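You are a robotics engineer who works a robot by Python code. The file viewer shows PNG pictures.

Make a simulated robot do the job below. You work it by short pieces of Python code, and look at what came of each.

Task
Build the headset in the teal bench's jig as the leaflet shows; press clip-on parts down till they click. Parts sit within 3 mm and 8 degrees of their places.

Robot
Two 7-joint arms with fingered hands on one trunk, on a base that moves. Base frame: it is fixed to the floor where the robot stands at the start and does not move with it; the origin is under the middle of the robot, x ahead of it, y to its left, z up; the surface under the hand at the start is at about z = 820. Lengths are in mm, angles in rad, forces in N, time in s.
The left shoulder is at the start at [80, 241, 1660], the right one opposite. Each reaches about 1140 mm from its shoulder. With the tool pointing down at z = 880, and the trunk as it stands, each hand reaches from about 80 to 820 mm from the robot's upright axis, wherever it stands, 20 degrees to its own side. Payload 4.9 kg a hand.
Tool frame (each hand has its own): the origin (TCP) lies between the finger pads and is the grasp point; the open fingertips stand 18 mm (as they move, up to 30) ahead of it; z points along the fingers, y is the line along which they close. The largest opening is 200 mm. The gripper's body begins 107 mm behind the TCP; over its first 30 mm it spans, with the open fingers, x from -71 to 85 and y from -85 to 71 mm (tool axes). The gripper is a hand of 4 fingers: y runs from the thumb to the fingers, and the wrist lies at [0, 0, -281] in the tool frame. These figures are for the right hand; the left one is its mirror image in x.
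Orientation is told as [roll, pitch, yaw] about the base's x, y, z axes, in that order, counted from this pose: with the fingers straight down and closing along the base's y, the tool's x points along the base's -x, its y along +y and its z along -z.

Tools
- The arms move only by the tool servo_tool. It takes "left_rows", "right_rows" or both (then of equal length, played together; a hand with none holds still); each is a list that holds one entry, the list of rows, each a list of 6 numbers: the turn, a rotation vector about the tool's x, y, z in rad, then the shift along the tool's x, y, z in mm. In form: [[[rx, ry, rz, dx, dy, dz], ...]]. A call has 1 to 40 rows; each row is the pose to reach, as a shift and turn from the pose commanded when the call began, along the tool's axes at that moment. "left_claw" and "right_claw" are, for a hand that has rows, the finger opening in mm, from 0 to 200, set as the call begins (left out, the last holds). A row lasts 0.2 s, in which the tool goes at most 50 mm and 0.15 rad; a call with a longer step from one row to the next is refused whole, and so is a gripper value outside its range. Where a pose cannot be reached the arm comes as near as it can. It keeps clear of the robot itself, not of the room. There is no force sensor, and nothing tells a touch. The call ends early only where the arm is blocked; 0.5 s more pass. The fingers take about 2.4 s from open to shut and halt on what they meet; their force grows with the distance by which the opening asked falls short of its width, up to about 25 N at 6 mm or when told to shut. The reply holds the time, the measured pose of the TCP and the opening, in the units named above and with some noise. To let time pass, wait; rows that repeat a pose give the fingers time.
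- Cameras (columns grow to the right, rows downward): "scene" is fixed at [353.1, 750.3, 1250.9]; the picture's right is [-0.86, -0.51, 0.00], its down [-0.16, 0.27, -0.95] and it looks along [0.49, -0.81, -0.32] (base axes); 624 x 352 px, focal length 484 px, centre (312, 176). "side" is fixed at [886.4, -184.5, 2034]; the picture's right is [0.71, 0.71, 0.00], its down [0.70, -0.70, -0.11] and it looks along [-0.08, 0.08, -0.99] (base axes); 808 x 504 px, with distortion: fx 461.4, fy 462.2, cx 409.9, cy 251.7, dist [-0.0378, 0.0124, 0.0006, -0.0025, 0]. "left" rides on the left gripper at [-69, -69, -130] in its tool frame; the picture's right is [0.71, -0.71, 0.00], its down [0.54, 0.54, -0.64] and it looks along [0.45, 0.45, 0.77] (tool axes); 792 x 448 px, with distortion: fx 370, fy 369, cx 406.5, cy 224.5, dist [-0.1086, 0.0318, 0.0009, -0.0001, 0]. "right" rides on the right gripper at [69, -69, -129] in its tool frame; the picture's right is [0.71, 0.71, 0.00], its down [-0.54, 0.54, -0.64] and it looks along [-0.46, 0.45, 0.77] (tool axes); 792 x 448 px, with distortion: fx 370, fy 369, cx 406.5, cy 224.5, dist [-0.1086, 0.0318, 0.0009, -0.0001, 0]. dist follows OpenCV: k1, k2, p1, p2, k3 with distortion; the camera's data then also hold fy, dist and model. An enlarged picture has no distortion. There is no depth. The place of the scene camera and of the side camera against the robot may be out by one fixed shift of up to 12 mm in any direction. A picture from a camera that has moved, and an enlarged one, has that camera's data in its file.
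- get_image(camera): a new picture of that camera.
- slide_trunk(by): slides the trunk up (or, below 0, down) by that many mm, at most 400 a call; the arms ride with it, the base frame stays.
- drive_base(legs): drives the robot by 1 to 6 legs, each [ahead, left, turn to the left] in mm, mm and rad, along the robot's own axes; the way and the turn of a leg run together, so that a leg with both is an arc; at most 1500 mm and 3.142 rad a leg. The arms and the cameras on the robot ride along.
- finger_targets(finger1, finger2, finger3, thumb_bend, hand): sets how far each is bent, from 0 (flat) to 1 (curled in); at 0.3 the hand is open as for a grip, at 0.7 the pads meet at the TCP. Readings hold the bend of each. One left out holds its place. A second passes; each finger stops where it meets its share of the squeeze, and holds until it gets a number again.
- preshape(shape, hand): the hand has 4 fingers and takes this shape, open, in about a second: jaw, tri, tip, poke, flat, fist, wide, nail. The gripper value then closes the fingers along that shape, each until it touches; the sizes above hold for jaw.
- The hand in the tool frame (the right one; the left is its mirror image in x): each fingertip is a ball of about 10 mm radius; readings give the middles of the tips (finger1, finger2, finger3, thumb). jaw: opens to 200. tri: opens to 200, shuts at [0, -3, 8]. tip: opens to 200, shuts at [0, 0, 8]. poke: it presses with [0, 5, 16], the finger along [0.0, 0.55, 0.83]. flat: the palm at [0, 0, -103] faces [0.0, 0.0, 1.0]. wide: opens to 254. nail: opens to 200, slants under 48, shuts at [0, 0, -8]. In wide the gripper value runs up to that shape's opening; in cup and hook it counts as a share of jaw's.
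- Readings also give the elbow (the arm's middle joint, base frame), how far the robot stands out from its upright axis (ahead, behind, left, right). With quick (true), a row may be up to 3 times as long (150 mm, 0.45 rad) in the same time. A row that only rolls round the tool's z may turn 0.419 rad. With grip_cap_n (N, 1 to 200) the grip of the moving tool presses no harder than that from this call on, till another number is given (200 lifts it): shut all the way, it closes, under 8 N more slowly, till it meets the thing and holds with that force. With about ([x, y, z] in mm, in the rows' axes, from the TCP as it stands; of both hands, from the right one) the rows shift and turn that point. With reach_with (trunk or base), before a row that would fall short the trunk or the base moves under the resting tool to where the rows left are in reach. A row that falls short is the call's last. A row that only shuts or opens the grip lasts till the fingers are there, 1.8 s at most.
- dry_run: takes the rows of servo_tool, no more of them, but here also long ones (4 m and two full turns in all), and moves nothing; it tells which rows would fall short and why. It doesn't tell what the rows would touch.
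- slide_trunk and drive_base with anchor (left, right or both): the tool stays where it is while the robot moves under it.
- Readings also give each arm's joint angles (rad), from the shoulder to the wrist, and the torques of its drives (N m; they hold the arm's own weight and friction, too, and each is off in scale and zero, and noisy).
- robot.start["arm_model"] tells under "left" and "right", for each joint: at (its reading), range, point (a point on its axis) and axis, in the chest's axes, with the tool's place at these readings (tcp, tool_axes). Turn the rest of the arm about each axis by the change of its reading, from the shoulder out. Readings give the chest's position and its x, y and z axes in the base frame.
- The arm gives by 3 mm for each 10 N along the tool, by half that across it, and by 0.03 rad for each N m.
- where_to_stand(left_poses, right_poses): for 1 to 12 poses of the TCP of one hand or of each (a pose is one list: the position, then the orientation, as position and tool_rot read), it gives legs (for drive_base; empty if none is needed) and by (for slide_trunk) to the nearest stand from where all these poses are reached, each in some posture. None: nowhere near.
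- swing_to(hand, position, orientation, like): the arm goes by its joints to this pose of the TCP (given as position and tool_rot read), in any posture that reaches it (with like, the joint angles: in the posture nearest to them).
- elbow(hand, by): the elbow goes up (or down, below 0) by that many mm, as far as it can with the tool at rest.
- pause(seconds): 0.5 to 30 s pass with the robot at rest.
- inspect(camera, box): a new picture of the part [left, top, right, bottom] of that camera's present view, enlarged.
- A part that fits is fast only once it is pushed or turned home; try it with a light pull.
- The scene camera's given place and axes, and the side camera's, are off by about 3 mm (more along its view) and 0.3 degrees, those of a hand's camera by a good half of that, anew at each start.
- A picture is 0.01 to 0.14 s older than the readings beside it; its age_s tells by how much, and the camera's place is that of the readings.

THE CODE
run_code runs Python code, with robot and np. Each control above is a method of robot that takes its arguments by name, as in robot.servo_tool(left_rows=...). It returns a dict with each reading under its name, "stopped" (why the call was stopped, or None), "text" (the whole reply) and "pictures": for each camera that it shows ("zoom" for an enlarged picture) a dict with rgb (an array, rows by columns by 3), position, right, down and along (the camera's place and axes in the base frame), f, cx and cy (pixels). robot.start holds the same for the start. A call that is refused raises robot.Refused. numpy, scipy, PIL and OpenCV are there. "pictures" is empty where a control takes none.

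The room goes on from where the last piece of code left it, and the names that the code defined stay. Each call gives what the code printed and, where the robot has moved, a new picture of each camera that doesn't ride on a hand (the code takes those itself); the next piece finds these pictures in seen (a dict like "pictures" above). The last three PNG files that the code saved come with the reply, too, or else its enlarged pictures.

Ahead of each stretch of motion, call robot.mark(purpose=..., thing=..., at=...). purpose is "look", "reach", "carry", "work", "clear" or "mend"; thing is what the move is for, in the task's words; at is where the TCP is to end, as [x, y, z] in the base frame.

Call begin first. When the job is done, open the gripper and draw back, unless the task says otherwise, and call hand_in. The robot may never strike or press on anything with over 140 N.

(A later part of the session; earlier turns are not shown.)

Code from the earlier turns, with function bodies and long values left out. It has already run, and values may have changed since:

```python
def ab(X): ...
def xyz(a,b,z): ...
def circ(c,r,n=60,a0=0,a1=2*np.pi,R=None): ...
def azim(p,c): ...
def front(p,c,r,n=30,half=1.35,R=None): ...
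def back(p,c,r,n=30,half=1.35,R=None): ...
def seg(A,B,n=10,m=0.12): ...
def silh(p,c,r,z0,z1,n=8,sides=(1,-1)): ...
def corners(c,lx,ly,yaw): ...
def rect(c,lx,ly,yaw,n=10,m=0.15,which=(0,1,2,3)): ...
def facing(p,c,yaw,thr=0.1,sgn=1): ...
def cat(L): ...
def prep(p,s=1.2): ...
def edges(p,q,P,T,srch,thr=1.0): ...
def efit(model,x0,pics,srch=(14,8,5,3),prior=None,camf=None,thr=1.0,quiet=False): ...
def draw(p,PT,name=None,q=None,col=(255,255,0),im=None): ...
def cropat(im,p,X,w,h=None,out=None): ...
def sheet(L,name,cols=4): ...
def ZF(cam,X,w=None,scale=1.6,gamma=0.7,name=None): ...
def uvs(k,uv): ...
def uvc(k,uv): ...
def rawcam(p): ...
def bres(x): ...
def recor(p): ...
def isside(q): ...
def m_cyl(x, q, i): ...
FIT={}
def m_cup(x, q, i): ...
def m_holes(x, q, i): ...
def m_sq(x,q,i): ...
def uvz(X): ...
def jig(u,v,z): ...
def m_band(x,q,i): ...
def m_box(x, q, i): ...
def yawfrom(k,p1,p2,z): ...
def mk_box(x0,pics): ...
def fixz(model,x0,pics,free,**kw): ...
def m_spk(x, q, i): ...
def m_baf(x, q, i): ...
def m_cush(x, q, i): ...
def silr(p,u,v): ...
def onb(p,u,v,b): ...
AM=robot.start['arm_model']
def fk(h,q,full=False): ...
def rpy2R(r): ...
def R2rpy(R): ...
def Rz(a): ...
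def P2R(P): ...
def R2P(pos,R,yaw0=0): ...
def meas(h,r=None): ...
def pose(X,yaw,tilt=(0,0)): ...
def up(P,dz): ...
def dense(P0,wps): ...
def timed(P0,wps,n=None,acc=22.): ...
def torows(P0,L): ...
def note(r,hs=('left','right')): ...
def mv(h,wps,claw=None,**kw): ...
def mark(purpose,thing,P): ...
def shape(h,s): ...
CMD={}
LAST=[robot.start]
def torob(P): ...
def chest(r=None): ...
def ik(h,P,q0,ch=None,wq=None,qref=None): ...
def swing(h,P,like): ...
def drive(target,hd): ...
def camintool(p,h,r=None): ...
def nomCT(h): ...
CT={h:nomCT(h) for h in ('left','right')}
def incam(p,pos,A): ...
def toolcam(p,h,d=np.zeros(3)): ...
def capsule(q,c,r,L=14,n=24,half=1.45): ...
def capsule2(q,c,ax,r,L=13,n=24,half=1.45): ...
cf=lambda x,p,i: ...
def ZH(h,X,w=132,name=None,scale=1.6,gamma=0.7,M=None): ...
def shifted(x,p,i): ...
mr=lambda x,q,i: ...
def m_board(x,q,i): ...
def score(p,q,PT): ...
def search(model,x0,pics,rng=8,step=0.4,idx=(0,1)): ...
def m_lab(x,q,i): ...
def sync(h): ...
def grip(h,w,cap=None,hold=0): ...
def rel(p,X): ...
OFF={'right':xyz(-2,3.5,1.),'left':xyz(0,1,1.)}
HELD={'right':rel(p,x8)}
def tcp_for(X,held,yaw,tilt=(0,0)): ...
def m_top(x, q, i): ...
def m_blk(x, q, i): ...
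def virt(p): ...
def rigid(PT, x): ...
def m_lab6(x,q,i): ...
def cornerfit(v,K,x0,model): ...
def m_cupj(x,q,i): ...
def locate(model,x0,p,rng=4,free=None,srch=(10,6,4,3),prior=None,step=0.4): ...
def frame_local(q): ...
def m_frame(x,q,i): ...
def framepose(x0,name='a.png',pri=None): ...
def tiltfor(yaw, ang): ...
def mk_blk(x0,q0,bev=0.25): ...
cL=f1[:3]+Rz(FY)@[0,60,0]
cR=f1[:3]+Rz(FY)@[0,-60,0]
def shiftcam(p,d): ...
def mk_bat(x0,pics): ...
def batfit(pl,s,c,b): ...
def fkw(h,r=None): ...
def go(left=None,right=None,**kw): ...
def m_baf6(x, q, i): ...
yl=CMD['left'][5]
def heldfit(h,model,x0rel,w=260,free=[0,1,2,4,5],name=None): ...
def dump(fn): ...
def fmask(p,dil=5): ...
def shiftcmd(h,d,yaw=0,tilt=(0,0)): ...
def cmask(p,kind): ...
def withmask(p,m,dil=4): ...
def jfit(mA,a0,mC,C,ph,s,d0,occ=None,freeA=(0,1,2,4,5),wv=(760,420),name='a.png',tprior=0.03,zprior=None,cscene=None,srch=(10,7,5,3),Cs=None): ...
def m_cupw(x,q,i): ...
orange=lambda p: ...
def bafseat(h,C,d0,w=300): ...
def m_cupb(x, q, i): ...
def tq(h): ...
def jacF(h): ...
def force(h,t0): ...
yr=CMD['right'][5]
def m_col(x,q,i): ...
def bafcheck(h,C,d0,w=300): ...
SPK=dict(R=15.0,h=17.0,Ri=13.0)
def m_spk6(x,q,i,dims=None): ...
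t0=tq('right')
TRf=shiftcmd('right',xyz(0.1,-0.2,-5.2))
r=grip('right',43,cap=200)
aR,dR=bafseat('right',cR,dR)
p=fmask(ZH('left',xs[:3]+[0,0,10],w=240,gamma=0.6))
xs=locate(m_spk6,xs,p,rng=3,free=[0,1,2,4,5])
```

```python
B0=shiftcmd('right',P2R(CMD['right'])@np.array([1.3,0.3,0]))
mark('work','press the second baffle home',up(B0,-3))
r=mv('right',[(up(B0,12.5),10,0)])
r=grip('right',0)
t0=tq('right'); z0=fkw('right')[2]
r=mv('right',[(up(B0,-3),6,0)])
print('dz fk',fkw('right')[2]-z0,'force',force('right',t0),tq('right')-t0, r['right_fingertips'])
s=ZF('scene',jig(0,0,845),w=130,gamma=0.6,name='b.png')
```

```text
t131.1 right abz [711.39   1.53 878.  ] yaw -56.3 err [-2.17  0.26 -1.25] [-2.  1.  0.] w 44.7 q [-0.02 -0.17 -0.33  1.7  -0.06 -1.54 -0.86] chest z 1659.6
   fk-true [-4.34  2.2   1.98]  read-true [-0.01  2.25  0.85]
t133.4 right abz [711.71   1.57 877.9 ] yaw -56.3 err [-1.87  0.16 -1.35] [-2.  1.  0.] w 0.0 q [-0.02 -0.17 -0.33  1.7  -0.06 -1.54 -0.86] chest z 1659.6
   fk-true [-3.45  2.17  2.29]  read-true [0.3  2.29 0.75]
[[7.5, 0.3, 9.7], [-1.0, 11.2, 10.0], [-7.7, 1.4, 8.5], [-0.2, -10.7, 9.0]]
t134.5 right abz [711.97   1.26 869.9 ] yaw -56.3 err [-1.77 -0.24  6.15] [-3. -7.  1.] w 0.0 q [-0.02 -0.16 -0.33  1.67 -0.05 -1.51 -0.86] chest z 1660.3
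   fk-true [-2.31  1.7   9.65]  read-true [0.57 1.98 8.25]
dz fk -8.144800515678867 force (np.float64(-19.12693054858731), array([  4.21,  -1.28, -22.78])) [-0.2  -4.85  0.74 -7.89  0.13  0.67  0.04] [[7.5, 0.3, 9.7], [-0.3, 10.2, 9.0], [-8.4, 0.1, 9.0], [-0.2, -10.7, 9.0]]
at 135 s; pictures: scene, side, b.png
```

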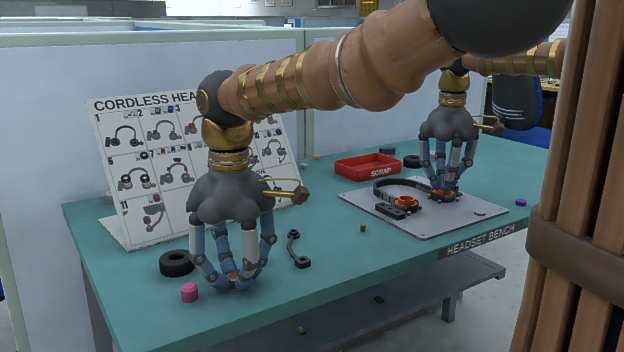

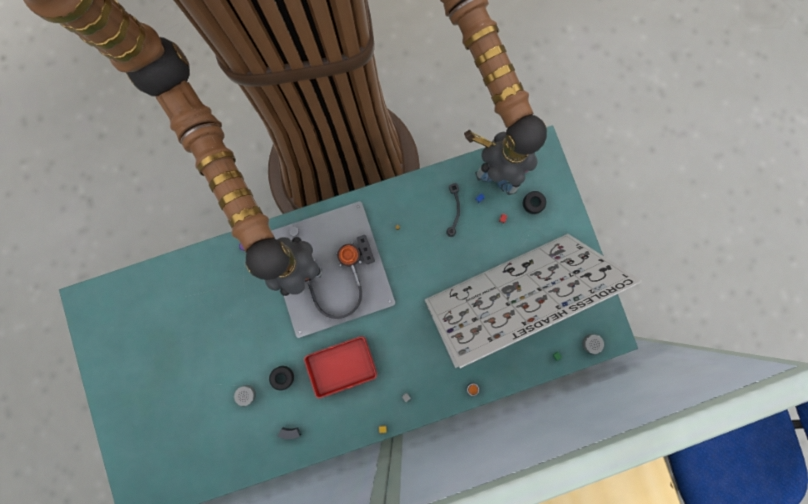

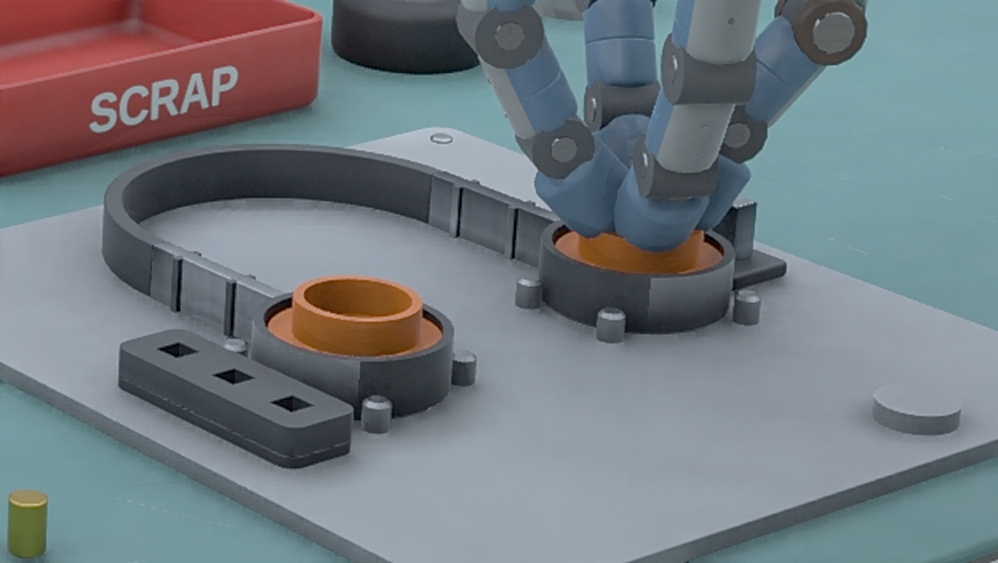

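```python
print(LAST[0]['stands out'],LAST[0]['trunk travel left (down, up)'],LAST[0]['robot x, y, heading'],LAST[0]['chest position'],LAST[0]['left_elbow'],LAST[0]['right_elbow'])
for k,v in AM['left'].items():
    print(k,v)
dump(ik); dump(fk); dump(chest); dump(fkw)
```

```text
[504.0, 300.0, 537.0, 319.0] [-678.0, 162.0] [339.6, 6.6, -0.621] [337.2, 6.0, 1660.3] [436.2, 331.1, 1261.4] [239.8, -210.0, 1214.3]
at [0.07784, 0.47682, 0.07749, 1.52734, -0.03857, -1.99927, 1.40778]
range [[-1.8675, 1.8675], [-1.15192, 2.16421], [-2.56563, 2.56563], [0.03491, 2.56563], [-2.86234, 2.86234], [-2.00713, 2.00713], [-3.00197, 3.00197]]
point [[72.3, 241.0, 110.8], [72.8, 241.0, 0.5], [134.7, 245.8, -118.5], [315.4, 263.0, -376.9], [451.0, 283.7, -358.6], [702.1, 325.1, -240.0], [702.6, 325.1, -310.0]]
axis [[-0.0043, 0.0, 1.0], [0.0778, -0.997, 0.0004], [-0.4615, -0.0357, 0.8864], [0.146, -0.9886, 0.0362], [-0.8943, -0.1475, -0.4224], [0.1622, -0.9868, 0.0013], [-0.0078, 0.0, 1.0]]
slides [False, False, False, False, False, False, False]
tcp [704.2, 325.1, -520.7]
tool_axes [[-1.0, 0.0001, -0.0078], [0.0001, 1.0, 0.0], [0.0078, 0.0, -1.0]]
--ik('h', 'P', 'q0', 'ch', 'wq', 'qref')
ch ? chest + NULL () ->c, CA; CA T P None 3 c - @ ->T; CA T P2R + NULL P () @ ->A; np array + NULL|self AM h [] 'range' [] () ->lim; np array + NULL|self qref ? q0 qref float () ->qref; wq ? np ones + NULL|self 7 () np array + NULL|self wq () ->wq; A T h qref wq <code object f at 0x7f04f2cb7d ->f; least_squares + NULL f np clip + NULL|self q0, lim None None 0 [] 0.001 + lim None None 1 [] 0.001 - () lim None None 0 [] lim None None 1 [] ('bounds',) () ->s; fk + NULL h s x True () 2 [] CA T @ c + ->J; s x np linalg norm + NULL|self s fun None 6 () J RET
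--f('q',)
fk + NULL h q () ->t, a; np r_ t T - 300 Rot from_matrix + NULL|self a A T @ () as_rotvec + NULL|self () * 0.5 wq * q qref - * [] RET
--fk('h', 'q', 'full')
AM h [] ->m; np eye + NULL|self 3 () ->R; np zeros + NULL|self 3 () ->t; ->P; range + NULL 7 () ->i; np array + NULL|self m 'point' [] i [] () ->p; np array + NULL|self m 'axis' [] i [] () ->a, a; np linalg norm + NULL|self a () / ->a; P append + NULL|self R, p @ t + () Rot from_rotvec + NULL|self a, q i [] m 'at' [] i [] - * () as_matrix + NULL|self () ->Ri; t, R p, Ri p @ - @ + ->t, R; Ri @ ->R; R np array + NULL|self m 'tcp' [] () @ t + ->T, R; np array + NULL|self m 'tool_axes' [] () T @ ->A; full ? T, A np array + NULL|self P () RET T, A RET
--chest('r',)
r ? LAST 0 [] ->r; np array + NULL|self r 'chest position' [] () np array + NULL|self r 'chest axes' [] () T RET
--fkw('h', 'r')
r ? LAST 0 [] ->r; chest + NULL r () ->c, CA; fk + NULL h, r h '_joint angles' + [] () ->T, A; R2P + NULL CA, T @ c + CA, A @ CMD h [] 5 [] () RET
at 135 s; pictures: none, as the robot has not moved
```

```python
LEAF=[xyz(883,267,822),xyz(843,680,822),xyz(993,690,1094),xyz(1029.5,279,1094)]
uu,vv=np.meshgrid(np.linspace(0,1,60),np.linspace(0,1,45))
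LP=((1-uu)*(1-vv))[...,None]*LEAF[0]+(uu*(1-vv))[...,None]*LEAF[1]+(uu*vv)[...,None]*LEAF[2]+((1-uu)*vv)[...,None]*LEAF[3]
LP=LP.reshape(-1,3)
def segd(A,B,Pts):
    d=B-A; t=np.clip((Pts-A)@d/(d@d),0,1); return np.linalg.norm(Pts-(A+t[:,None]*d),axis=1),t
def armclear(h,P,J,w=50):
    """clearance of forearm, wrist, hand, camera to the leaflet and the wall"""
    R=P2R(P); T=P[:3]; out={}
    d,t=segd(J[4],J[5],LP); out['fore']=(d-(50-17*np.clip(t*1.5,0,1))).min()
    out['wrist']=np.linalg.norm(LP-J[5],axis=1).min()-42
    d,t=segd(J[5],T+R@[0,0,-165],LP); out['neck']=d.min()-45
    d,t=segd(T+R@[0,0,-125],T+R@[0,0,-20],LP); out['hand']=d.min()-88
    cam=T+R@CT[h][0]; out['cam']=np.linalg.norm(LP-cam,axis=1).min()-25
    out['wall_hand']=1222-max(ab(T+R@[0,0,-110])[0]+75,ab(T+R@[0,0,-60])[0]+75); out['wall_cam']=1222-ab(cam)[0]-25
    return {k:round(float(v)) for k,v in out.items()}
def slope(J): d=J[4]-J[5]; return np.degrees(np.arctan2(d[2],np.linalg.norm(d[:2])))
c0,CA0=chest()
qL=np.array([-0.27,-0.21,0.17,1.66,0.04,-1.45,0.27])
for nm,(a_,b_,z_) in dict(spk2=(1135,313,845),gril1=(1128,646,848),green=(1127,545,835),grey=(1099,147,835),cupL=(710,120,868),cupR=(711,0,868),spk1=(630,565,845)).items():
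    for dz in (-80,-110,-140,-170,-200):
        P=pose(xyz(a_,b_,z_),np.radians(-161))
        q,e,J=ik('left',P,qL,ch=(c0+[0,0,dz],CA0))
        print(nm,dz,'err %.1f'%e,q,'slope %.0f'%slope(J),'elbow',ab(J[3]).round(),armclear('left',P,J) if a_>1000 else '')
```

```text
spk2 -80 err 0.0 [ 0.06  0.81  0.02  0.42 -0.01 -1.23 -0.69] slope 20 elbow [ 762.  347. 1303.] {'fore': 34, 'wrist': 71, 'neck': 63, 'hand': 66, 'cam': 41, 'wall_hand': 12, 'wall_cam': 160}
spk2 -110 err 0.0 [ 0.06  0.73  0.01  0.63 -0.01 -1.37 -0.69] slope 11 elbow [ 740.  349. 1248.] {'fore': 19, 'wrist': 71, 'neck': 63, 'hand': 66, 'cam': 41, 'wall_hand': 12, 'wall_cam': 160}
spk2 -140 err 0.0 [ 0.07  0.7   0.    0.77 -0.   -1.47 -0.69] slope 6 elbow [ 730.  351. 1207.] {'fore': 8, 'wrist': 71, 'neck': 63, 'hand': 66, 'cam': 41, 'wall_hand': 12, 'wall_cam': 160}
spk2 -170 err 0.0 [ 0.07  0.68  0.    0.87 -0.   -1.56 -0.69] slope 1 elbow [ 724.  351. 1171.] {'fore': -1, 'wrist': 71, 'neck': 63, 'hand': 66, 'cam': 41, 'wall_hand': 12, 'wall_cam': 160}
spk2 -200 err 0.0 [ 0.07  0.68 -0.    0.96  0.   -1.64 -0.68] slope -4 elbow [ 722.  352. 1139.] {'fore': -10, 'wrist': 71, 'neck': 63, 'hand': 66, 'cam': 41, 'wall_hand': 12, 'wall_cam': 160}
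gril1 -80 err 19.3 [ 0.48  0.94  0.38  0.19 -0.34 -1.09 -1.17] slope 26 elbow [ 771.  515. 1350.] {'fore': 53, 'wrist': 73, 'neck': 68, 'hand': 85, 'cam': 60, 'wall_hand': 19, 'wall_cam': 167}
gril1 -110 err 7.6 [ 0.5   0.97  0.15  0.19 -0.14 -1.15 -1.15] slope 23 elbow [ 778.  517. 1333.] {'fore': 51, 'wrist': 85, 'neck': 79, 'hand': 85, 'cam': 60, 'wall_hand': 19, 'wall_cam': 167}
gril1 -140 err 0.0 [ 0.51  0.91  0.02  0.39 -0.02 -1.3  -1.14] slope 15 elbow [ 765.  511. 1279.] {'fore': 34, 'wrist': 93, 'neck': 86, 'hand': 85, 'cam': 60, 'wall_hand': 19, 'wall_cam': 167}
gril1 -170 err 0.0 [ 0.51  0.84  0.01  0.6  -0.01 -1.44 -1.14] slope 8 elbow [ 750.  505. 1224.] {'fore': 16, 'wrist': 93, 'neck': 86, 'hand': 85, 'cam': 60, 'wall_hand': 19, 'wall_cam': 167}
gril1 -200 err 0.0 [ 0.51  0.81  0.01  0.72 -0.01 -1.54 -1.14] slope 2 elbow [ 743.  503. 1184.] {'fore': 3, 'wrist': 93, 'neck': 86, 'hand': 85, 'cam': 60, 'wall_hand': 19, 'wall_cam': 167}
green -80 err 4.8 [ 0.38  0.91  0.09  0.19 -0.08 -1.1  -1.01] slope 27 elbow [ 780.  466. 1340.] {'fore': 40, 'wrist': 75, 'neck': 71, 'hand': 82, 'cam': 57, 'wall_hand': 20, 'wall_cam': 168}
green -110 err 0.0 [ 0.38  0.8   0.02  0.49 -0.02 -1.29 -1.01] slope 16 elbow [ 751.  458. 1269.] {'fore': 20, 'wrist': 81, 'neck': 76, 'hand': 82, 'cam': 57, 'wall_hand': 20, 'wall_cam': 168}
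green -140 err 0.0 [ 0.38  0.74  0.02  0.67 -0.02 -1.42 -1.01] slope 9 elbow [ 736.  454. 1220.] {'fore': 5, 'wrist': 81, 'neck': 76, 'hand': 82, 'cam': 57, 'wall_hand': 20, 'wall_cam': 168}
green -170 err 0.0 [ 0.38  0.72  0.02  0.79 -0.02 -1.51 -1.01] slope 3 elbow [ 728.  452. 1182.] {'fore': -6, 'wrist': 81, 'neck': 76, 'hand': 82, 'cam': 57, 'wall_hand': 20, 'wall_cam': 168}
green -200 err 0.0 [ 0.38  0.7   0.02  0.89 -0.01 -1.59 -1.01] slope -1 elbow [ 724.  451. 1147.] {'fore': -17, 'wrist': 81, 'neck': 76, 'hand': 82, 'cam': 57, 'wall_hand': 20, 'wall_cam': 168}
grey -80 err 0.0 [-0.17  0.87  0.03  0.26 -0.02 -1.14 -0.46] slope 25 elbow [ 761.  262. 1327.] {'fore': 89, 'wrist': 109, 'neck': 104, 'hand': 91, 'cam': 107, 'wall_hand': 48, 'wall_cam': 196}
grey -110 err 0.0 [-0.17  0.75 -0.    0.58 -0.   -1.33 -0.45] slope 14 elbow [ 728.  273. 1253.] {'fore': 79, 'wrist': 109, 'neck': 104, 'hand': 91, 'cam': 107, 'wall_hand': 48, 'wall_cam': 196}
grey -140 err 0.0 [-0.16  0.71 -0.01  0.73  0.01 -1.44 -0.45] slope 7 elbow [ 717.  278. 1209.] {'fore': 74, 'wrist': 109, 'neck': 104, 'hand': 91, 'cam': 107, 'wall_hand': 48, 'wall_cam': 196}
grey -170 err 0.0 [-0.16  0.69 -0.02  0.84  0.01 -1.53 -0.45] slope 2 elbow [ 710.  281. 1172.] {'fore': 71, 'wrist': 109, 'neck': 104, 'hand': 91, 'cam': 107, 'wall_hand': 48, 'wall_cam': 196}
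grey -200 err 0.0 [-0.16  0.68 -0.02  0.93  0.01 -1.61 -0.45] slope -3 elbow [ 708.  282. 1139.] {'fore': 68, 'wrist': 109, 'neck': 104, 'hand': 91, 'cam': 107, 'wall_hand': 48, 'wall_cam': 196}
cupL -80 err 0.0 [-0.51 -0.13 -0.04  1.84 -0.   -1.71 -0.07] slope -8 elbow [ 396.  391. 1132.] 
cupL -110 err 0.0 [-0.51 -0.13 -0.04  1.91 -0.   -1.78 -0.07] slope -12 elbow [ 398.  389. 1102.] 
cupL -140 err 0.0 [-0.51 -0.12 -0.04  1.97 -0.   -1.86 -0.07] slope -16 elbow [ 402.  386. 1072.] 
cupL -170 err 0.0 [-0.51 -0.1  -0.04  2.03 -0.   -1.93 -0.07] slope -21 elbow [ 407.  382. 1041.] 
cupL -200 err 0.2 [-0.4  -0.08 -0.15  2.09 -0.01 -2.01 -0.08] slope -25 elbow [ 411.  374. 1011.] 
cupR -80 err 0.0 [-0.6   0.06 -0.15  1.63  0.01 -1.7   0.14] slope -7 elbow [ 458.  328. 1137.] 
cupR -110 err 0.0 [-0.6   0.07 -0.15  1.7   0.01 -1.77  0.14] slope -11 elbow [ 459.  327. 1107.] 
cupR -140 err 0.0 [-0.6   0.08 -0.15  1.76  0.01 -1.84  0.14] slope -16 elbow [ 462.  324. 1078.] 
cupR -170 err 0.0 [-0.6   0.09 -0.15  1.82  0.02 -1.91  0.14] slope -20 elbow [ 466.  320. 1049.] 
cupR -200 err 0.0 [-0.6   0.11 -0.15  1.87  0.02 -1.98  0.14] slope -24 elbow [ 472.  314. 1021.] 
spk1 -80 err 0.0 [-0.56 -0.72  0.71  1.99  0.44 -1.43 -0.7 ] slope 8 elbow [ 227.  579. 1222.] 
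spk1 -110 err 0.0 [-0.55 -0.73  0.73  2.07  0.46 -1.49 -0.7 ] slope 4 elbow [ 221.  581. 1195.] 
spk1 -140 err 0.0 [-0.54 -0.74  0.75  2.14  0.48 -1.56 -0.69] slope 1 elbow [ 218.  582. 1168.] 
spk1 -170 err 0.0 [-0.53 -0.74  0.78  2.2   0.49 -1.63 -0.69] slope -3 elbow [ 216.  582. 1139.] 
spk1 -200 err 0.0 [-0.53 -0.74  0.82  2.27  0.52 -1.7  -0.69] slope -7 elbow [ 216.  582. 1109.]
at 135 s; pictures: none, as the robot has not moved
```

```python
HELD['left']=np.array([0.8,0.15,24.5])
P1=up(CMD['right'],26)
mark('clear','second orange baffle',P1)
r=go(left=[(up(CMD['left'],18),8,0)],right=[(P1,20,0)])
dLc=np.array([-0.1,-4.9,0.0])   # hand-camera to scene-frame shift at the jig, left
HL=tcp_for(np.r_[cL[:2]-dLc[:2],856.5],HELD['left'],yl)
G2=np.r_[FIT['gril2'][:2]+OFF['right'][:2],820]
HR=pose(G2+[0,0,31+25+95],yr)
mark('carry','speaker into the left collar',HL)
LW=[(up(CMD['left'],38),25,25),(up(HL,20),47,18),(HL,12,0)]
RW=[(up(CMD['right'],25),30,20),(HR,47,0)]
go(left=LW,right=RW,dry=True)
r=go(left=LW,right=RW,rc=66,stretch=False)
s=ZF('scene',cL+[0,0,14],w=104,gamma=0.6,name='b.png')
P=meas('left'); Xw=P[:3]+P2R(P)@HELD['left']
p=fmask(ZH('left',Xw,w=280,gamma=0.55,name='a.png'))
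```

```text
t135.5 left abz [628.52 565.08 863.  ] yaw -116.0 err [-0.12 -0.46  2.15] [-3.  3.  2.] w 23.3 q [-0.29 -0.56  0.61  1.84  0.32 -1.37 -0.15] chest z 1661.2
t135.5 right abz [711.61   0.41 888.5 ] yaw -56.3 err [-2.47 -0.84 -1.25] [-0. -1.  0.] w 0.0 q [-0.03 -0.17 -0.33  1.73 -0.06 -1.56 -0.86] chest z 1661.2
   fk-true [1.16 1.71 2.66]  read-true [2.61 0.8  0.99]
   fk-true [-1.82  3.22  4.61]  read-true [0.21 1.13 0.85]
13 rows; every row is in reach
left fingertips at the last pose, as now bent (base frame): [[678.0, -227.0, 874.0], [709.0, -218.0, 873.0], [698.0, -187.0, 874.0], [668.0, -198.0, 874.0]]
right fingertips at the last pose, as now bent (base frame): [[753.0, -637.0, 960.0], [766.0, -638.0, 960.0], [762.0, -650.0, 960.0], [749.0, -649.0, 960.0]]
t139.2 left abz [709.71 120.09 878.5 ] yaw -116.0 err [-0.07  0.65 -2.5 ] [-1.  2.  2.] w 24.5 q [-0.4  -0.15 -0.14  1.69 -0.02 -1.54  0.71] chest z 1660.2
t139.2 right abz [ 963.98 -240.64  969.7 ] yaw -56.3 err [-1.45  0.17 -1.3 ] [ 1. -3.  0.] w 65.6 q [ 0.19  0.43 -0.18  1.21  0.08 -1.63 -1.22] chest z 1660.2
   fk-true [-0.94  0.64 -2.35]  read-true [ 2.16  1.82 -3.66]
   fk-true [-3.05  0.85  5.11]  read-true [0.68 2.48 0.8 ]
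at 139 s; pictures: scene, side, b.png, a.png
```

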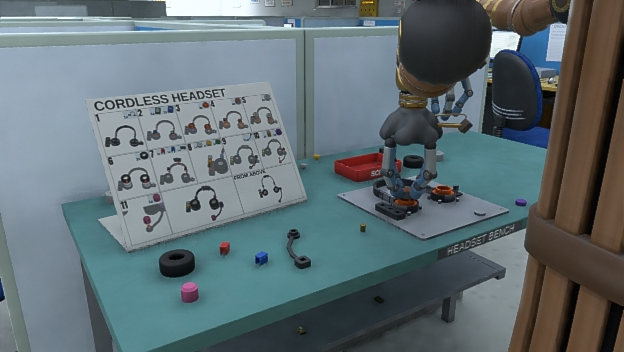

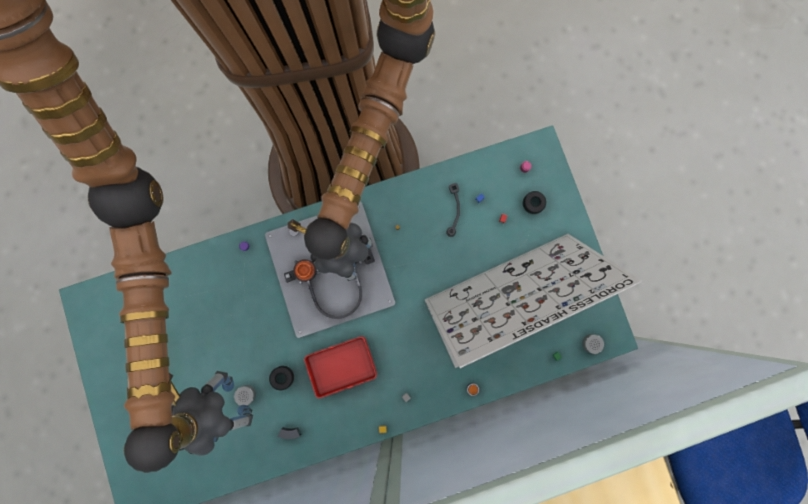

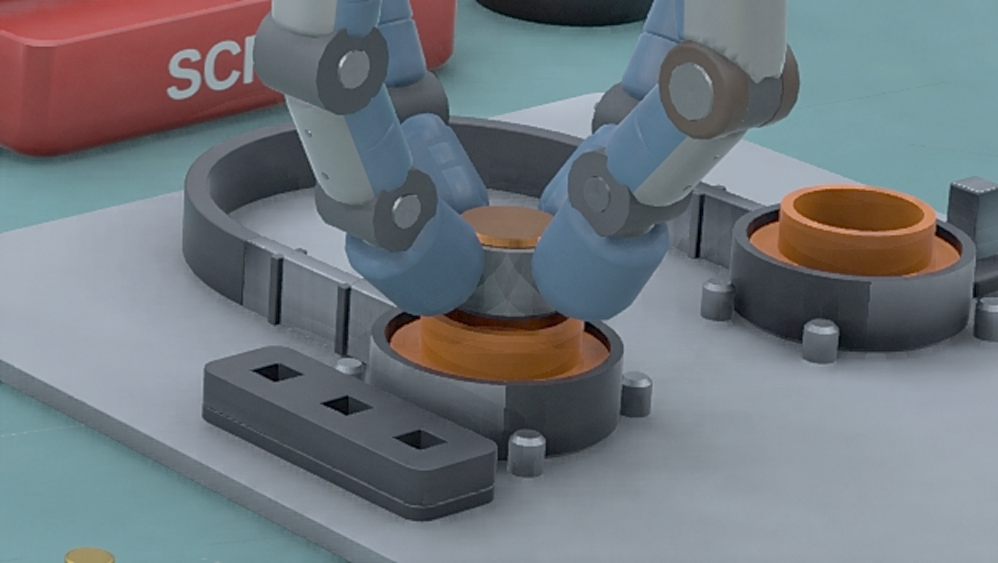

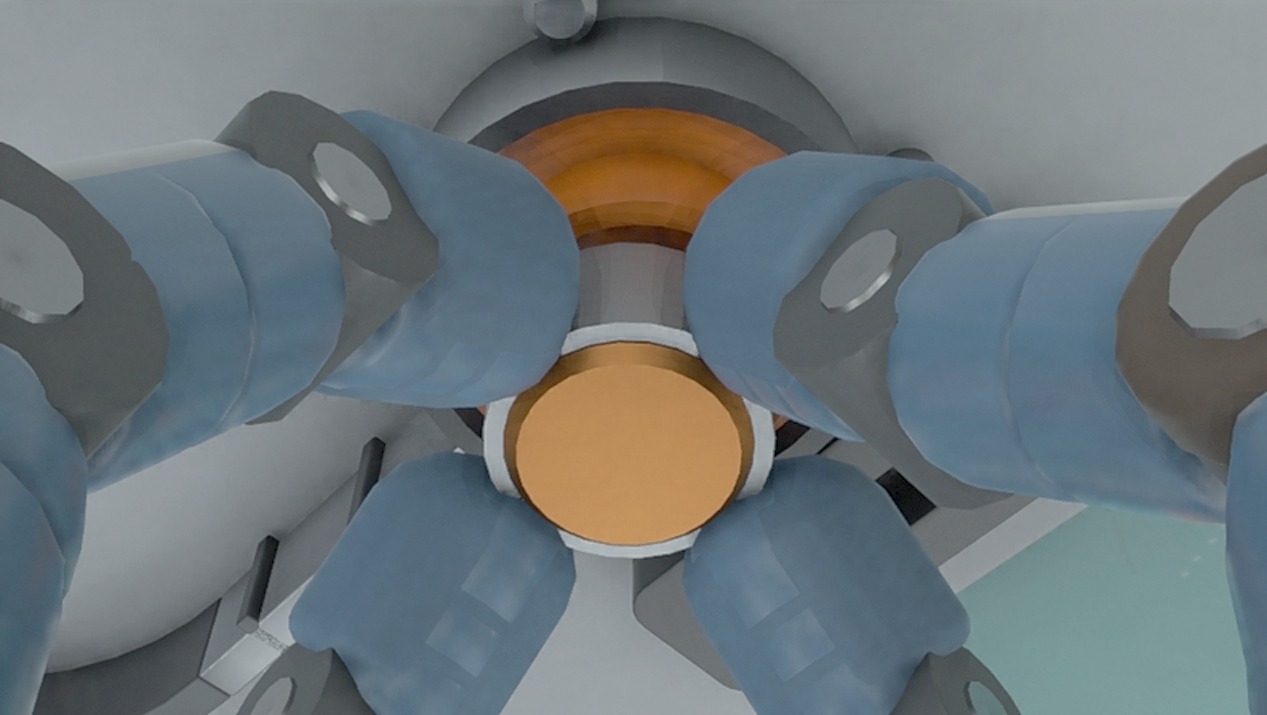

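```python
xs=fixz(m_spk6,np.r_[Xw,0,0,0],[p],(0,1,2,4,5),srch=(12,8,5,3)); print(xs,rel(p,xs[:3]))
dd=efit(lambda y,q,i: rigid(circ((0,0,y[1]),y[0],50),np.r_[xs[:3],0,xs[4],xs[5]]),[11.7,18.3],[p]); print('disc',dd)
SPK['Rd'],SPK['hd']=dd
def m_spk7(x,q,i):
    a=azim(q,x[:3])
    return cat([m_spk6(x,q,i),rigid(circ((0,0,SPK['hd']),SPK['Rd'],40),np.r_[x[:3],0,x[4],x[5]])])
BO={'L':xyz(-0.45,-0.5,0),'R':xyz(-0.6,0.15,0)}
def mk_cupcol(side,scene=False):
    def m(x,q,i):
        c=np.array(x[:3])+BO[side]; a=azim(q,c)
        L=[circ(x[:3],28.92,50,a-2.2,a+2.2),circ(x[:3],25.88,40,a-1.9,a+1.9),front(q,(x[0],x[1],x[2]-18.1),28.92,20,1.3 if scene else 0.7),
           front(q,c+[0,0,7.95],18.47,24,1.2),front(q,c+[0,0,7.95],15.49,20,1.0),front(q,c+[0,0,-3.0],18.47,24,1.2)]
        if scene: L+= [silh(q,x[:3],28.92,x[2]-10,x[2]-1,8),silh(q,c,18.47,x[2]-1,x[2]+6,8)]
        return cat(L)
    return m
fmask(s,3)
a,d=jfit(m_spk7,np.r_[xs[:3]+dLc,0,xs[4],xs[5]],mk_cupcol('L'),cL,p,s,dLc,cscene=mk_cupcol('L',True),srch=(12,8,5,3))
print('to collar mouth',ab(a[:3]-(cL+BO['L']+[0,0,7.95])))
```

```text
fit n=51 med=0.28 px inl=0.96
[ 689.85 -207.05  853.92    0.      0.      0.01] [ 0.52  0.41 24.58]
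  fit n=50 med=0.34 px inl=0.98
disc [11.57 18.11]
  fit n=197 med=0.51 px inl=0.89
scene shift [0.03 0.83 0.  ]
  fit n=232 med=0.51 px inl=0.88
part-target abz [ 0.55 -1.57 10.68] yaw/tilt deg [ 0.   -0.45  0.  ] camshift [-0.49 -6.62  1.  ] rel [ 0.44  0.67 24.74]
to collar mouth [ 1.   -1.07  2.73]
at 139 s; pictures: a.png
```

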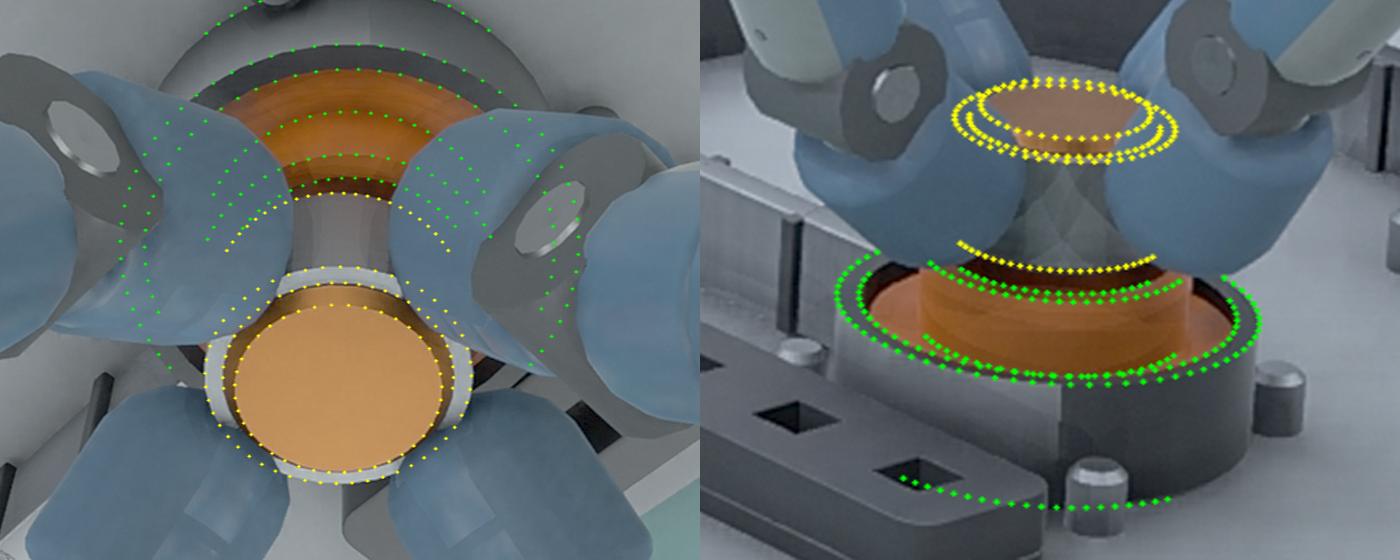

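```python
def spkcheck(h,C,side,d0):
    P=meas(h); Xw=P[:3]+P2R(P)@HELD[h]
    p=fmask(ZH(h,Xw,w=280,gamma=0.55)); s=fmask(ZF('scene',C+[0,0,14],w=104,gamma=0.6),3)
    xs=fixz(m_spk7,np.r_[Xw,0,0,0],[p],(0,1,2,4,5),srch=(12,8,5,3))
    a,d=jfit(m_spk7,np.r_[xs[:3]+d0,0,xs[4],xs[5]],mk_cupcol(side),C,p,s,d0,cscene=mk_cupcol(side,True),srch=(14,10,8,5,3))
    e=a[:3]-(C+BO[side]+[0,0,7.95]); print('to collar mouth',ab(e)); return e,d
e=a[:3]-(cL+BO['L']+[0,0,7.95]); HELD['left']=np.array([0.5,0.5,24.65])
r=mv('left',[(shiftcmd('left',-e+[0,0,1.3]),4,0)])
e,d=spkcheck('left',cL,'L',d)
```

```text
t139.8 left abz [708.68 120.81 877.8 ] yaw -116.0 err [-0.24  0.35 -1.77] [-1.  2.  2.] w 24.5 q [-0.4  -0.15 -0.14  1.7  -0.02 -1.54  0.7 ] chest z 1660.2
   fk-true [-2.11  0.53 -0.74]  read-true [ 2.14  1.47 -2.94]
  fit n=92 med=0.32 px inl=0.97
  fit n=198 med=0.49 px inl=0.87
scene shift [0.01 0.79 0.  ]
  fit n=230 med=0.56 px inl=0.88
part-target abz [-1.29 -0.51 11.16] yaw/tilt deg [ 0.   -0.62 -0.06] camshift [-1.05 -5.89  2.09] rel [ 0.36  0.67 24.66]
to collar mouth [-0.84 -0.01  3.21]
at 140 s; pictures: scene, side, a.png
```

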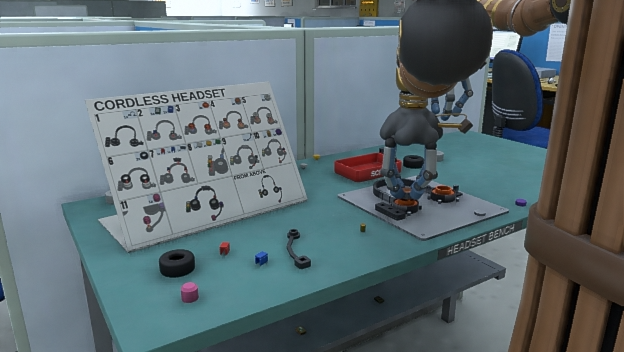

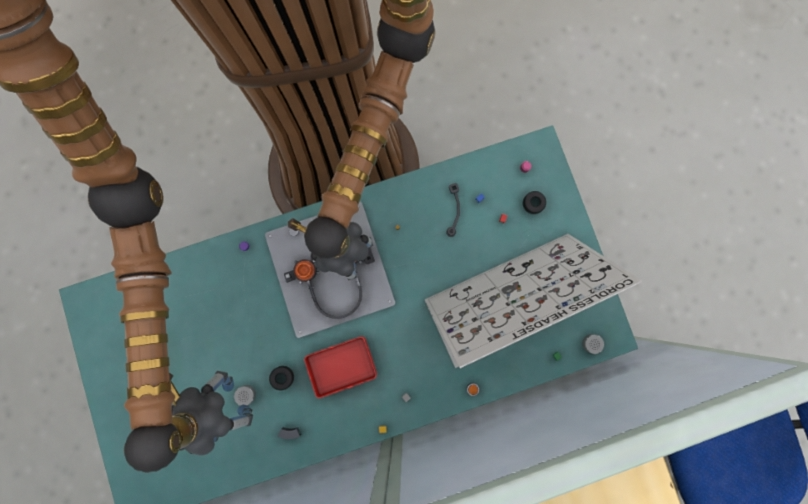

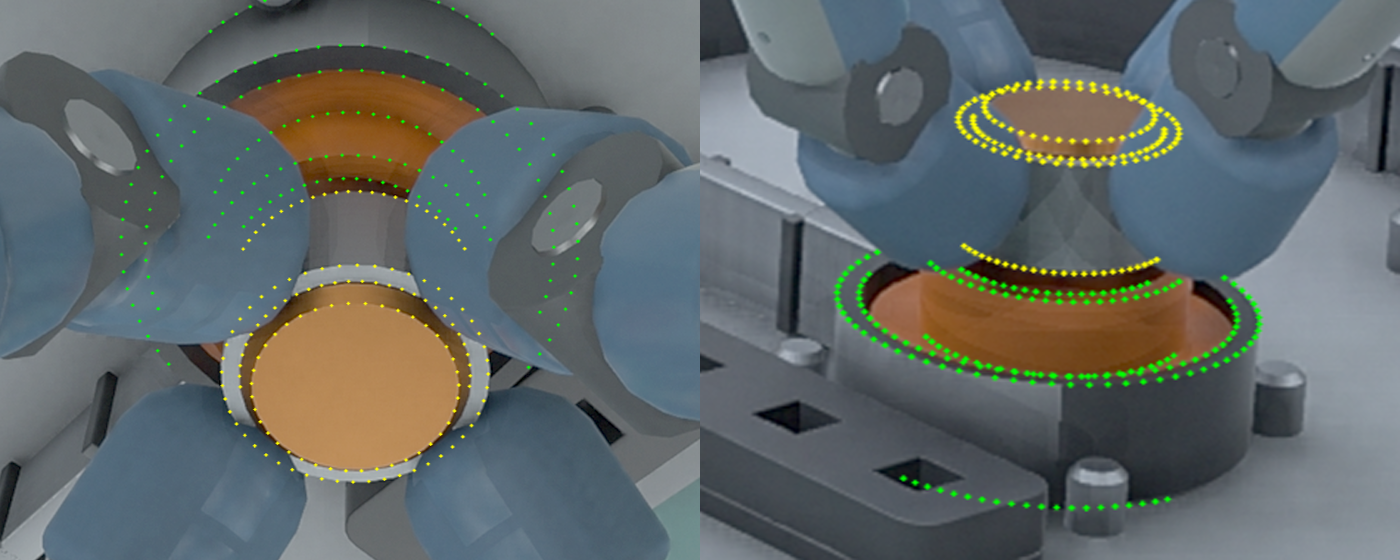

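```python
t0=tq('left')
r=mv('left',[(shiftcmd('left',xyz(0.6,0,-5.5)),2.5,0)])
print(force('left',t0))
e,d=spkcheck('left',cL,'L',d)
```

```text
t140.9 left abz [708.91 121.03 873.9 ] yaw -116.0 err [-0.48  0.72 -0.17] [-1.  2.  2.] w 24.5 q [-0.4  -0.15 -0.14  1.68 -0.02 -1.53  0.7 ] chest z 1660.2
   fk-true [-0.95  0.35  0.13]  read-true [ 1.76  1.69 -1.34]
(np.float64(0.41252344439825295), array([0.08, 0.57, 0.81]))
  fit n=84 med=0.34 px inl=0.94
  fit n=154 med=0.61 px inl=0.88
scene shift [0.2  0.57 0.  ]
  fit n=210 med=0.62 px inl=0.85
part-target abz [-0.76  0.1   6.42] yaw/tilt deg [ 0.    0.71 -0.82] camshift [-1.68 -6.41  2.44] rel [ 1.5   1.32 25.84]
to collar mouth [-0.31  0.6  -1.53]
at 141 s; pictures: scene, side, a.png
```

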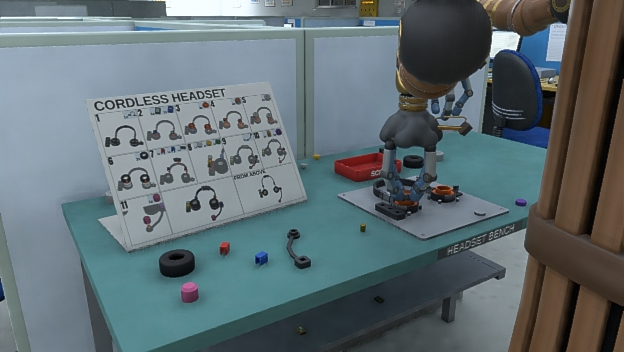

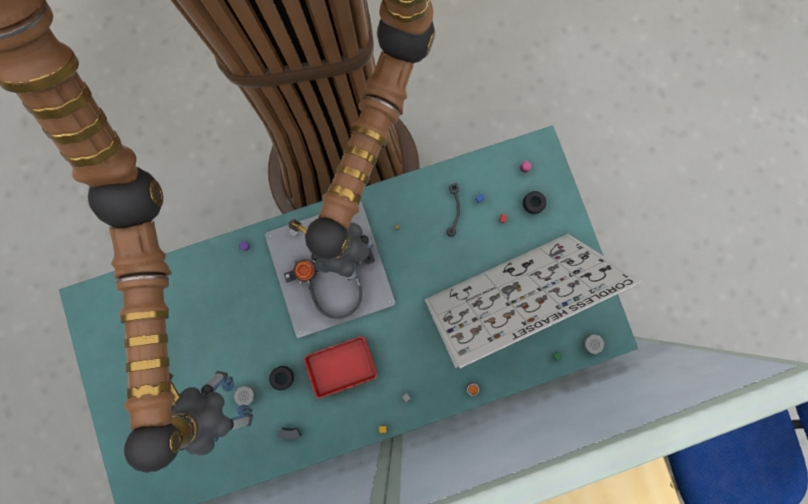

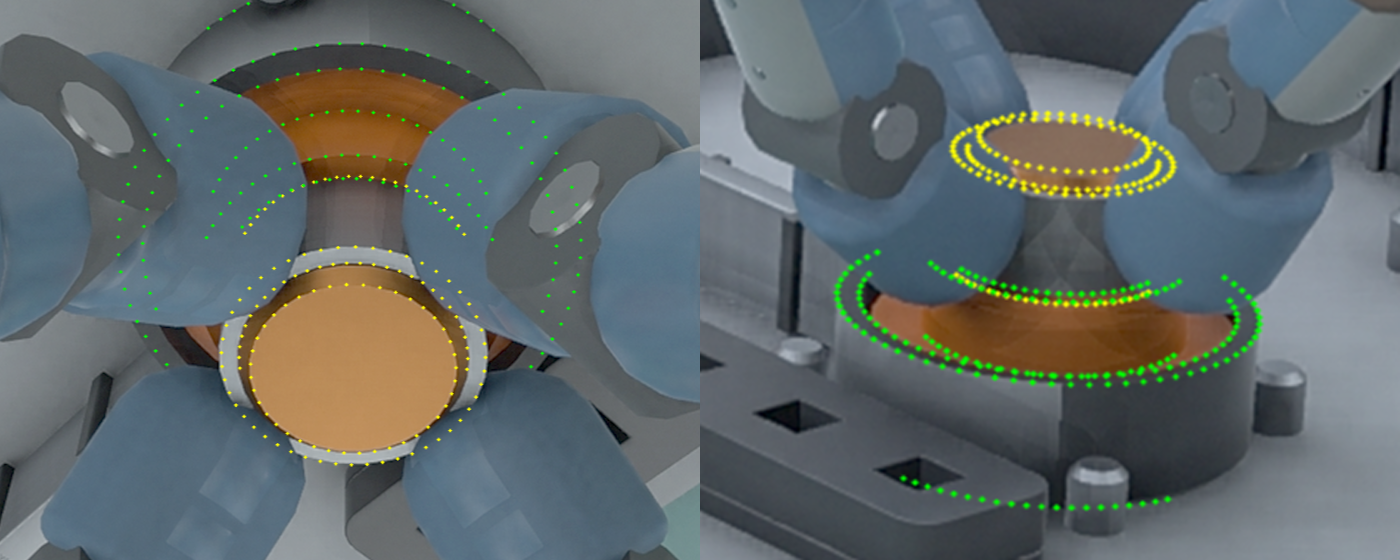

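```python
r=mv('left',[(up(CMD['left'],-4.5),3,0)])
print(force('left',t0))
mark('clear','speaker',CMD['left'])
r=grip('left',38,cap=200)
def m_spktop(x,q,i):
    a=azim(q,x[:3])
    return rigid(cat([circ((0,0,16),15,50),circ((0,0,16),13,30,a-1.7,a+1.7),circ((0,0,SPK['hd']),SPK['Rd'],40)]),np.r_[x[:3],0,x[4],x[5]])
def spkseat(h,C,side,d0):
    X=C+BO[side]+[0,0,-3.0]
    p=fmask(ZH(h,X-d0+[0,0,12],w=280,gamma=0.55)); s=fmask(ZF('scene',C+[0,0,14],w=104,gamma=0.6),3)
    xs=locate(m_spktop,np.r_[X-d0,0,0,0],p,rng=4,free=[0,1,2])
    a,d=jfit(m_spktop,np.r_[xs[:3]+d0,0,0,0],mk_cupcol(side),C,p,s,d0,cscene=mk_cupcol(side,True),srch=(14,10,8,5,3))
    e=a[:3]-X; print('to seat',ab(e)); return a,d
a,d=spkseat('left',cL,'L',d)
```

```text
t141.6 left abz [707.11 120.15 870.2 ] yaw -116.0 err [-2.48  0.72  0.63] [-1.  2.  2.] w 24.3 q [-0.4  -0.15 -0.14  1.68 -0.02 -1.52  0.7 ] chest z 1660.3
   fk-true [-1.58  0.66  1.91]  read-true [-0.03  0.8  -0.54]
(np.float64(0.7761758542894142), array([-1.58,  2.35,  3.08]))
t142.8 left abz [707.7  120.55 869.7 ] yaw -116.0 err [-1.78  0.82  0.13] [-1.  2.  2.] w 36.4 q [-0.4  -0.15 -0.14  1.67 -0.02 -1.52  0.7 ] chest z 1660.2
   fk-true [-1.77  0.68  0.99]  read-true [ 0.55  1.2  -1.04]
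[[-28.8, 0.3, 8.4], [0.0, 29.1, 9.6], [29.3, -0.1, 7.7], [0.2, -28.4, 7.8]]
  fit n=120 med=0.33 px inl=0.97
  fit n=103 med=0.59 px inl=0.88
scene shift [0.5  0.59 0.  ]
  fit n=298 med=0.39 px inl=0.91
part-target abz [-1.51  0.   -2.1 ] yaw/tilt deg [ 0.    0.26 -0.12] camshift [ 0.26 -5.53  0.08] rel [ 0.25  0.43 27.81]
to seat [-1.06  0.5   0.9 ]
at 143 s; pictures: scene, side, a.png
```

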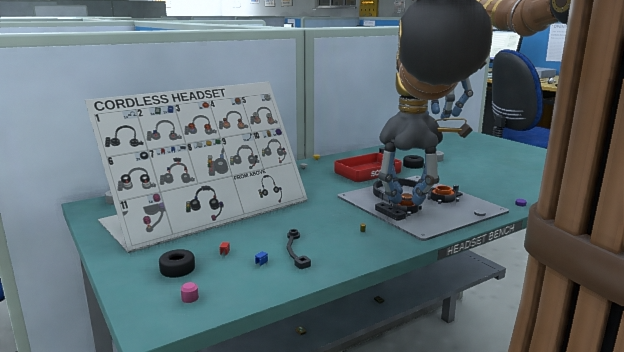

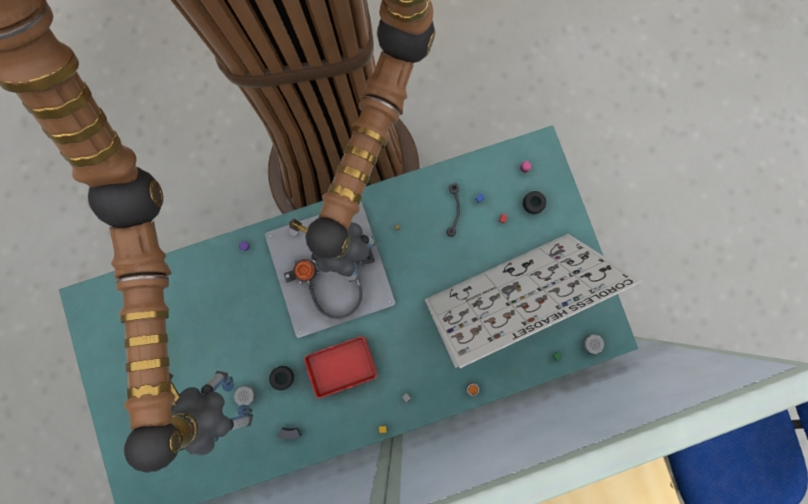

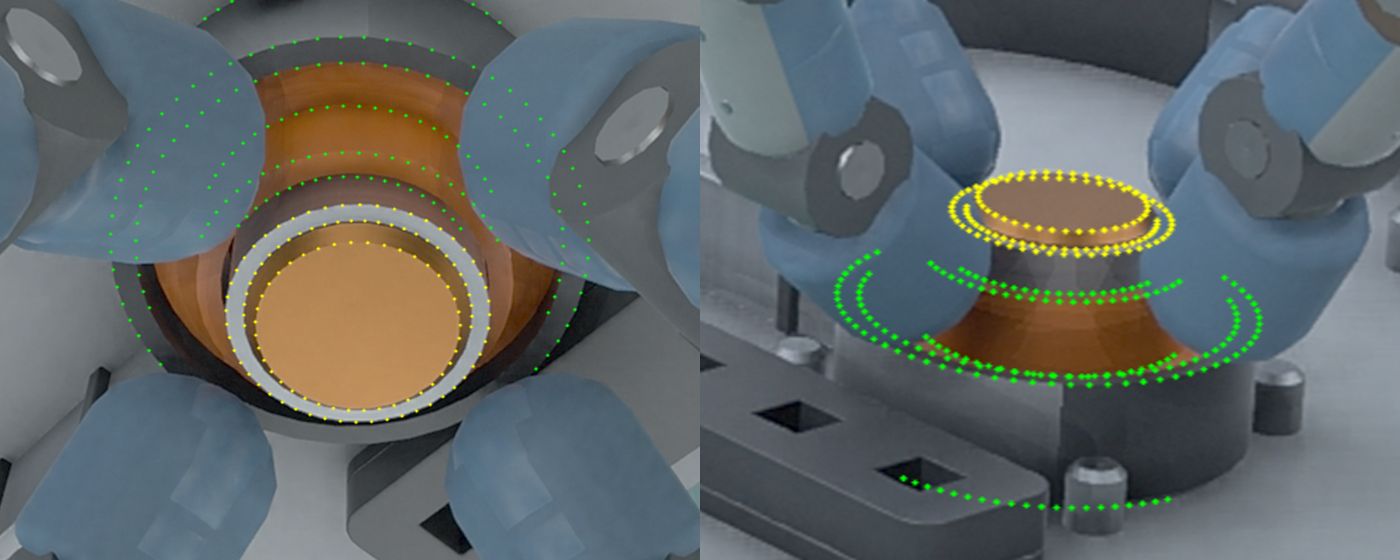

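```python
def press(h,toprel,what,over=9.0,lat=(0,0),lowest=20.0):
    B=shiftcmd(h,P2R(CMD[h])@np.array([lat[0],lat[1],0]))
    zc=lowest-toprel
    mark('work','press the %s home'%what,up(B,zc-over))
    mv(h,[(up(B,zc+4),10,0)])
    grip(h,0,cap=200)
    t0=tq(h); z0=fkw(h)[2]
    r=mv(h,[(up(B,zc-over),6,0)])
    print('dz fk',fkw(h)[2]-z0,'force',force(h,t0), r[h+'_fingertips'])
    return t0
t0=press('left',9.7,'speaker',over=9.5,lat=(0.3,0.4))
s=ZF('scene',cL+[0,0,14],w=104,gamma=0.6,name='b.png')
```

```text
t143.7 left abz [708.37 120.77 883.7 ] yaw -116.0 err [-1.57  0.62 -0.17] [-1.  2.  2.] w 37.1 q [-0.4  -0.15 -0.14  1.71 -0.02 -1.55  0.7 ] chest z 1660.2
   fk-true [-2.15  0.87  0.8 ]  read-true [ 0.83  1.12 -1.34]
t145.4 left abz [708.46 120.81 883.6 ] yaw -116.0 err [-1.47  0.62 -0.27] [-1.  2.  2.] w 0.1 q [-0.4  -0.15 -0.14  1.71 -0.02 -1.55  0.7 ] chest z 1660.2
   fk-true [-2.59  1.2  -0.03]  read-true [ 0.91  1.17 -1.44]
[[-11.5, 0.0, 9.7], [-0.9, 11.7, 10.0], [10.7, 1.4, 12.3], [0.5, -10.5, 10.2]]
t146.2 left abz [708.82 120.54 882.5 ] yaw -115.9 err [-1.27  0.22 12.13] [ 0. -4.  3.] w 0.1 q [-0.4  -0.15 -0.14  1.7  -0.02 -1.55  0.71] chest z 1661.4
   fk-true [-2.29  1.95 12.23]  read-true [ 1.27  0.9  10.96]
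dz fk -1.2440068173713144 force (np.float64(-22.48463263949728), array([ -0.38,  -7.05, -27.45])) [[-9.7, 1.5, 9.0], [0.7, 9.9, 9.2], [8.1, 0.5, 9.0], [0.0, -7.9, 8.7]]
at 146 s; pictures: scene, side, b.png
```

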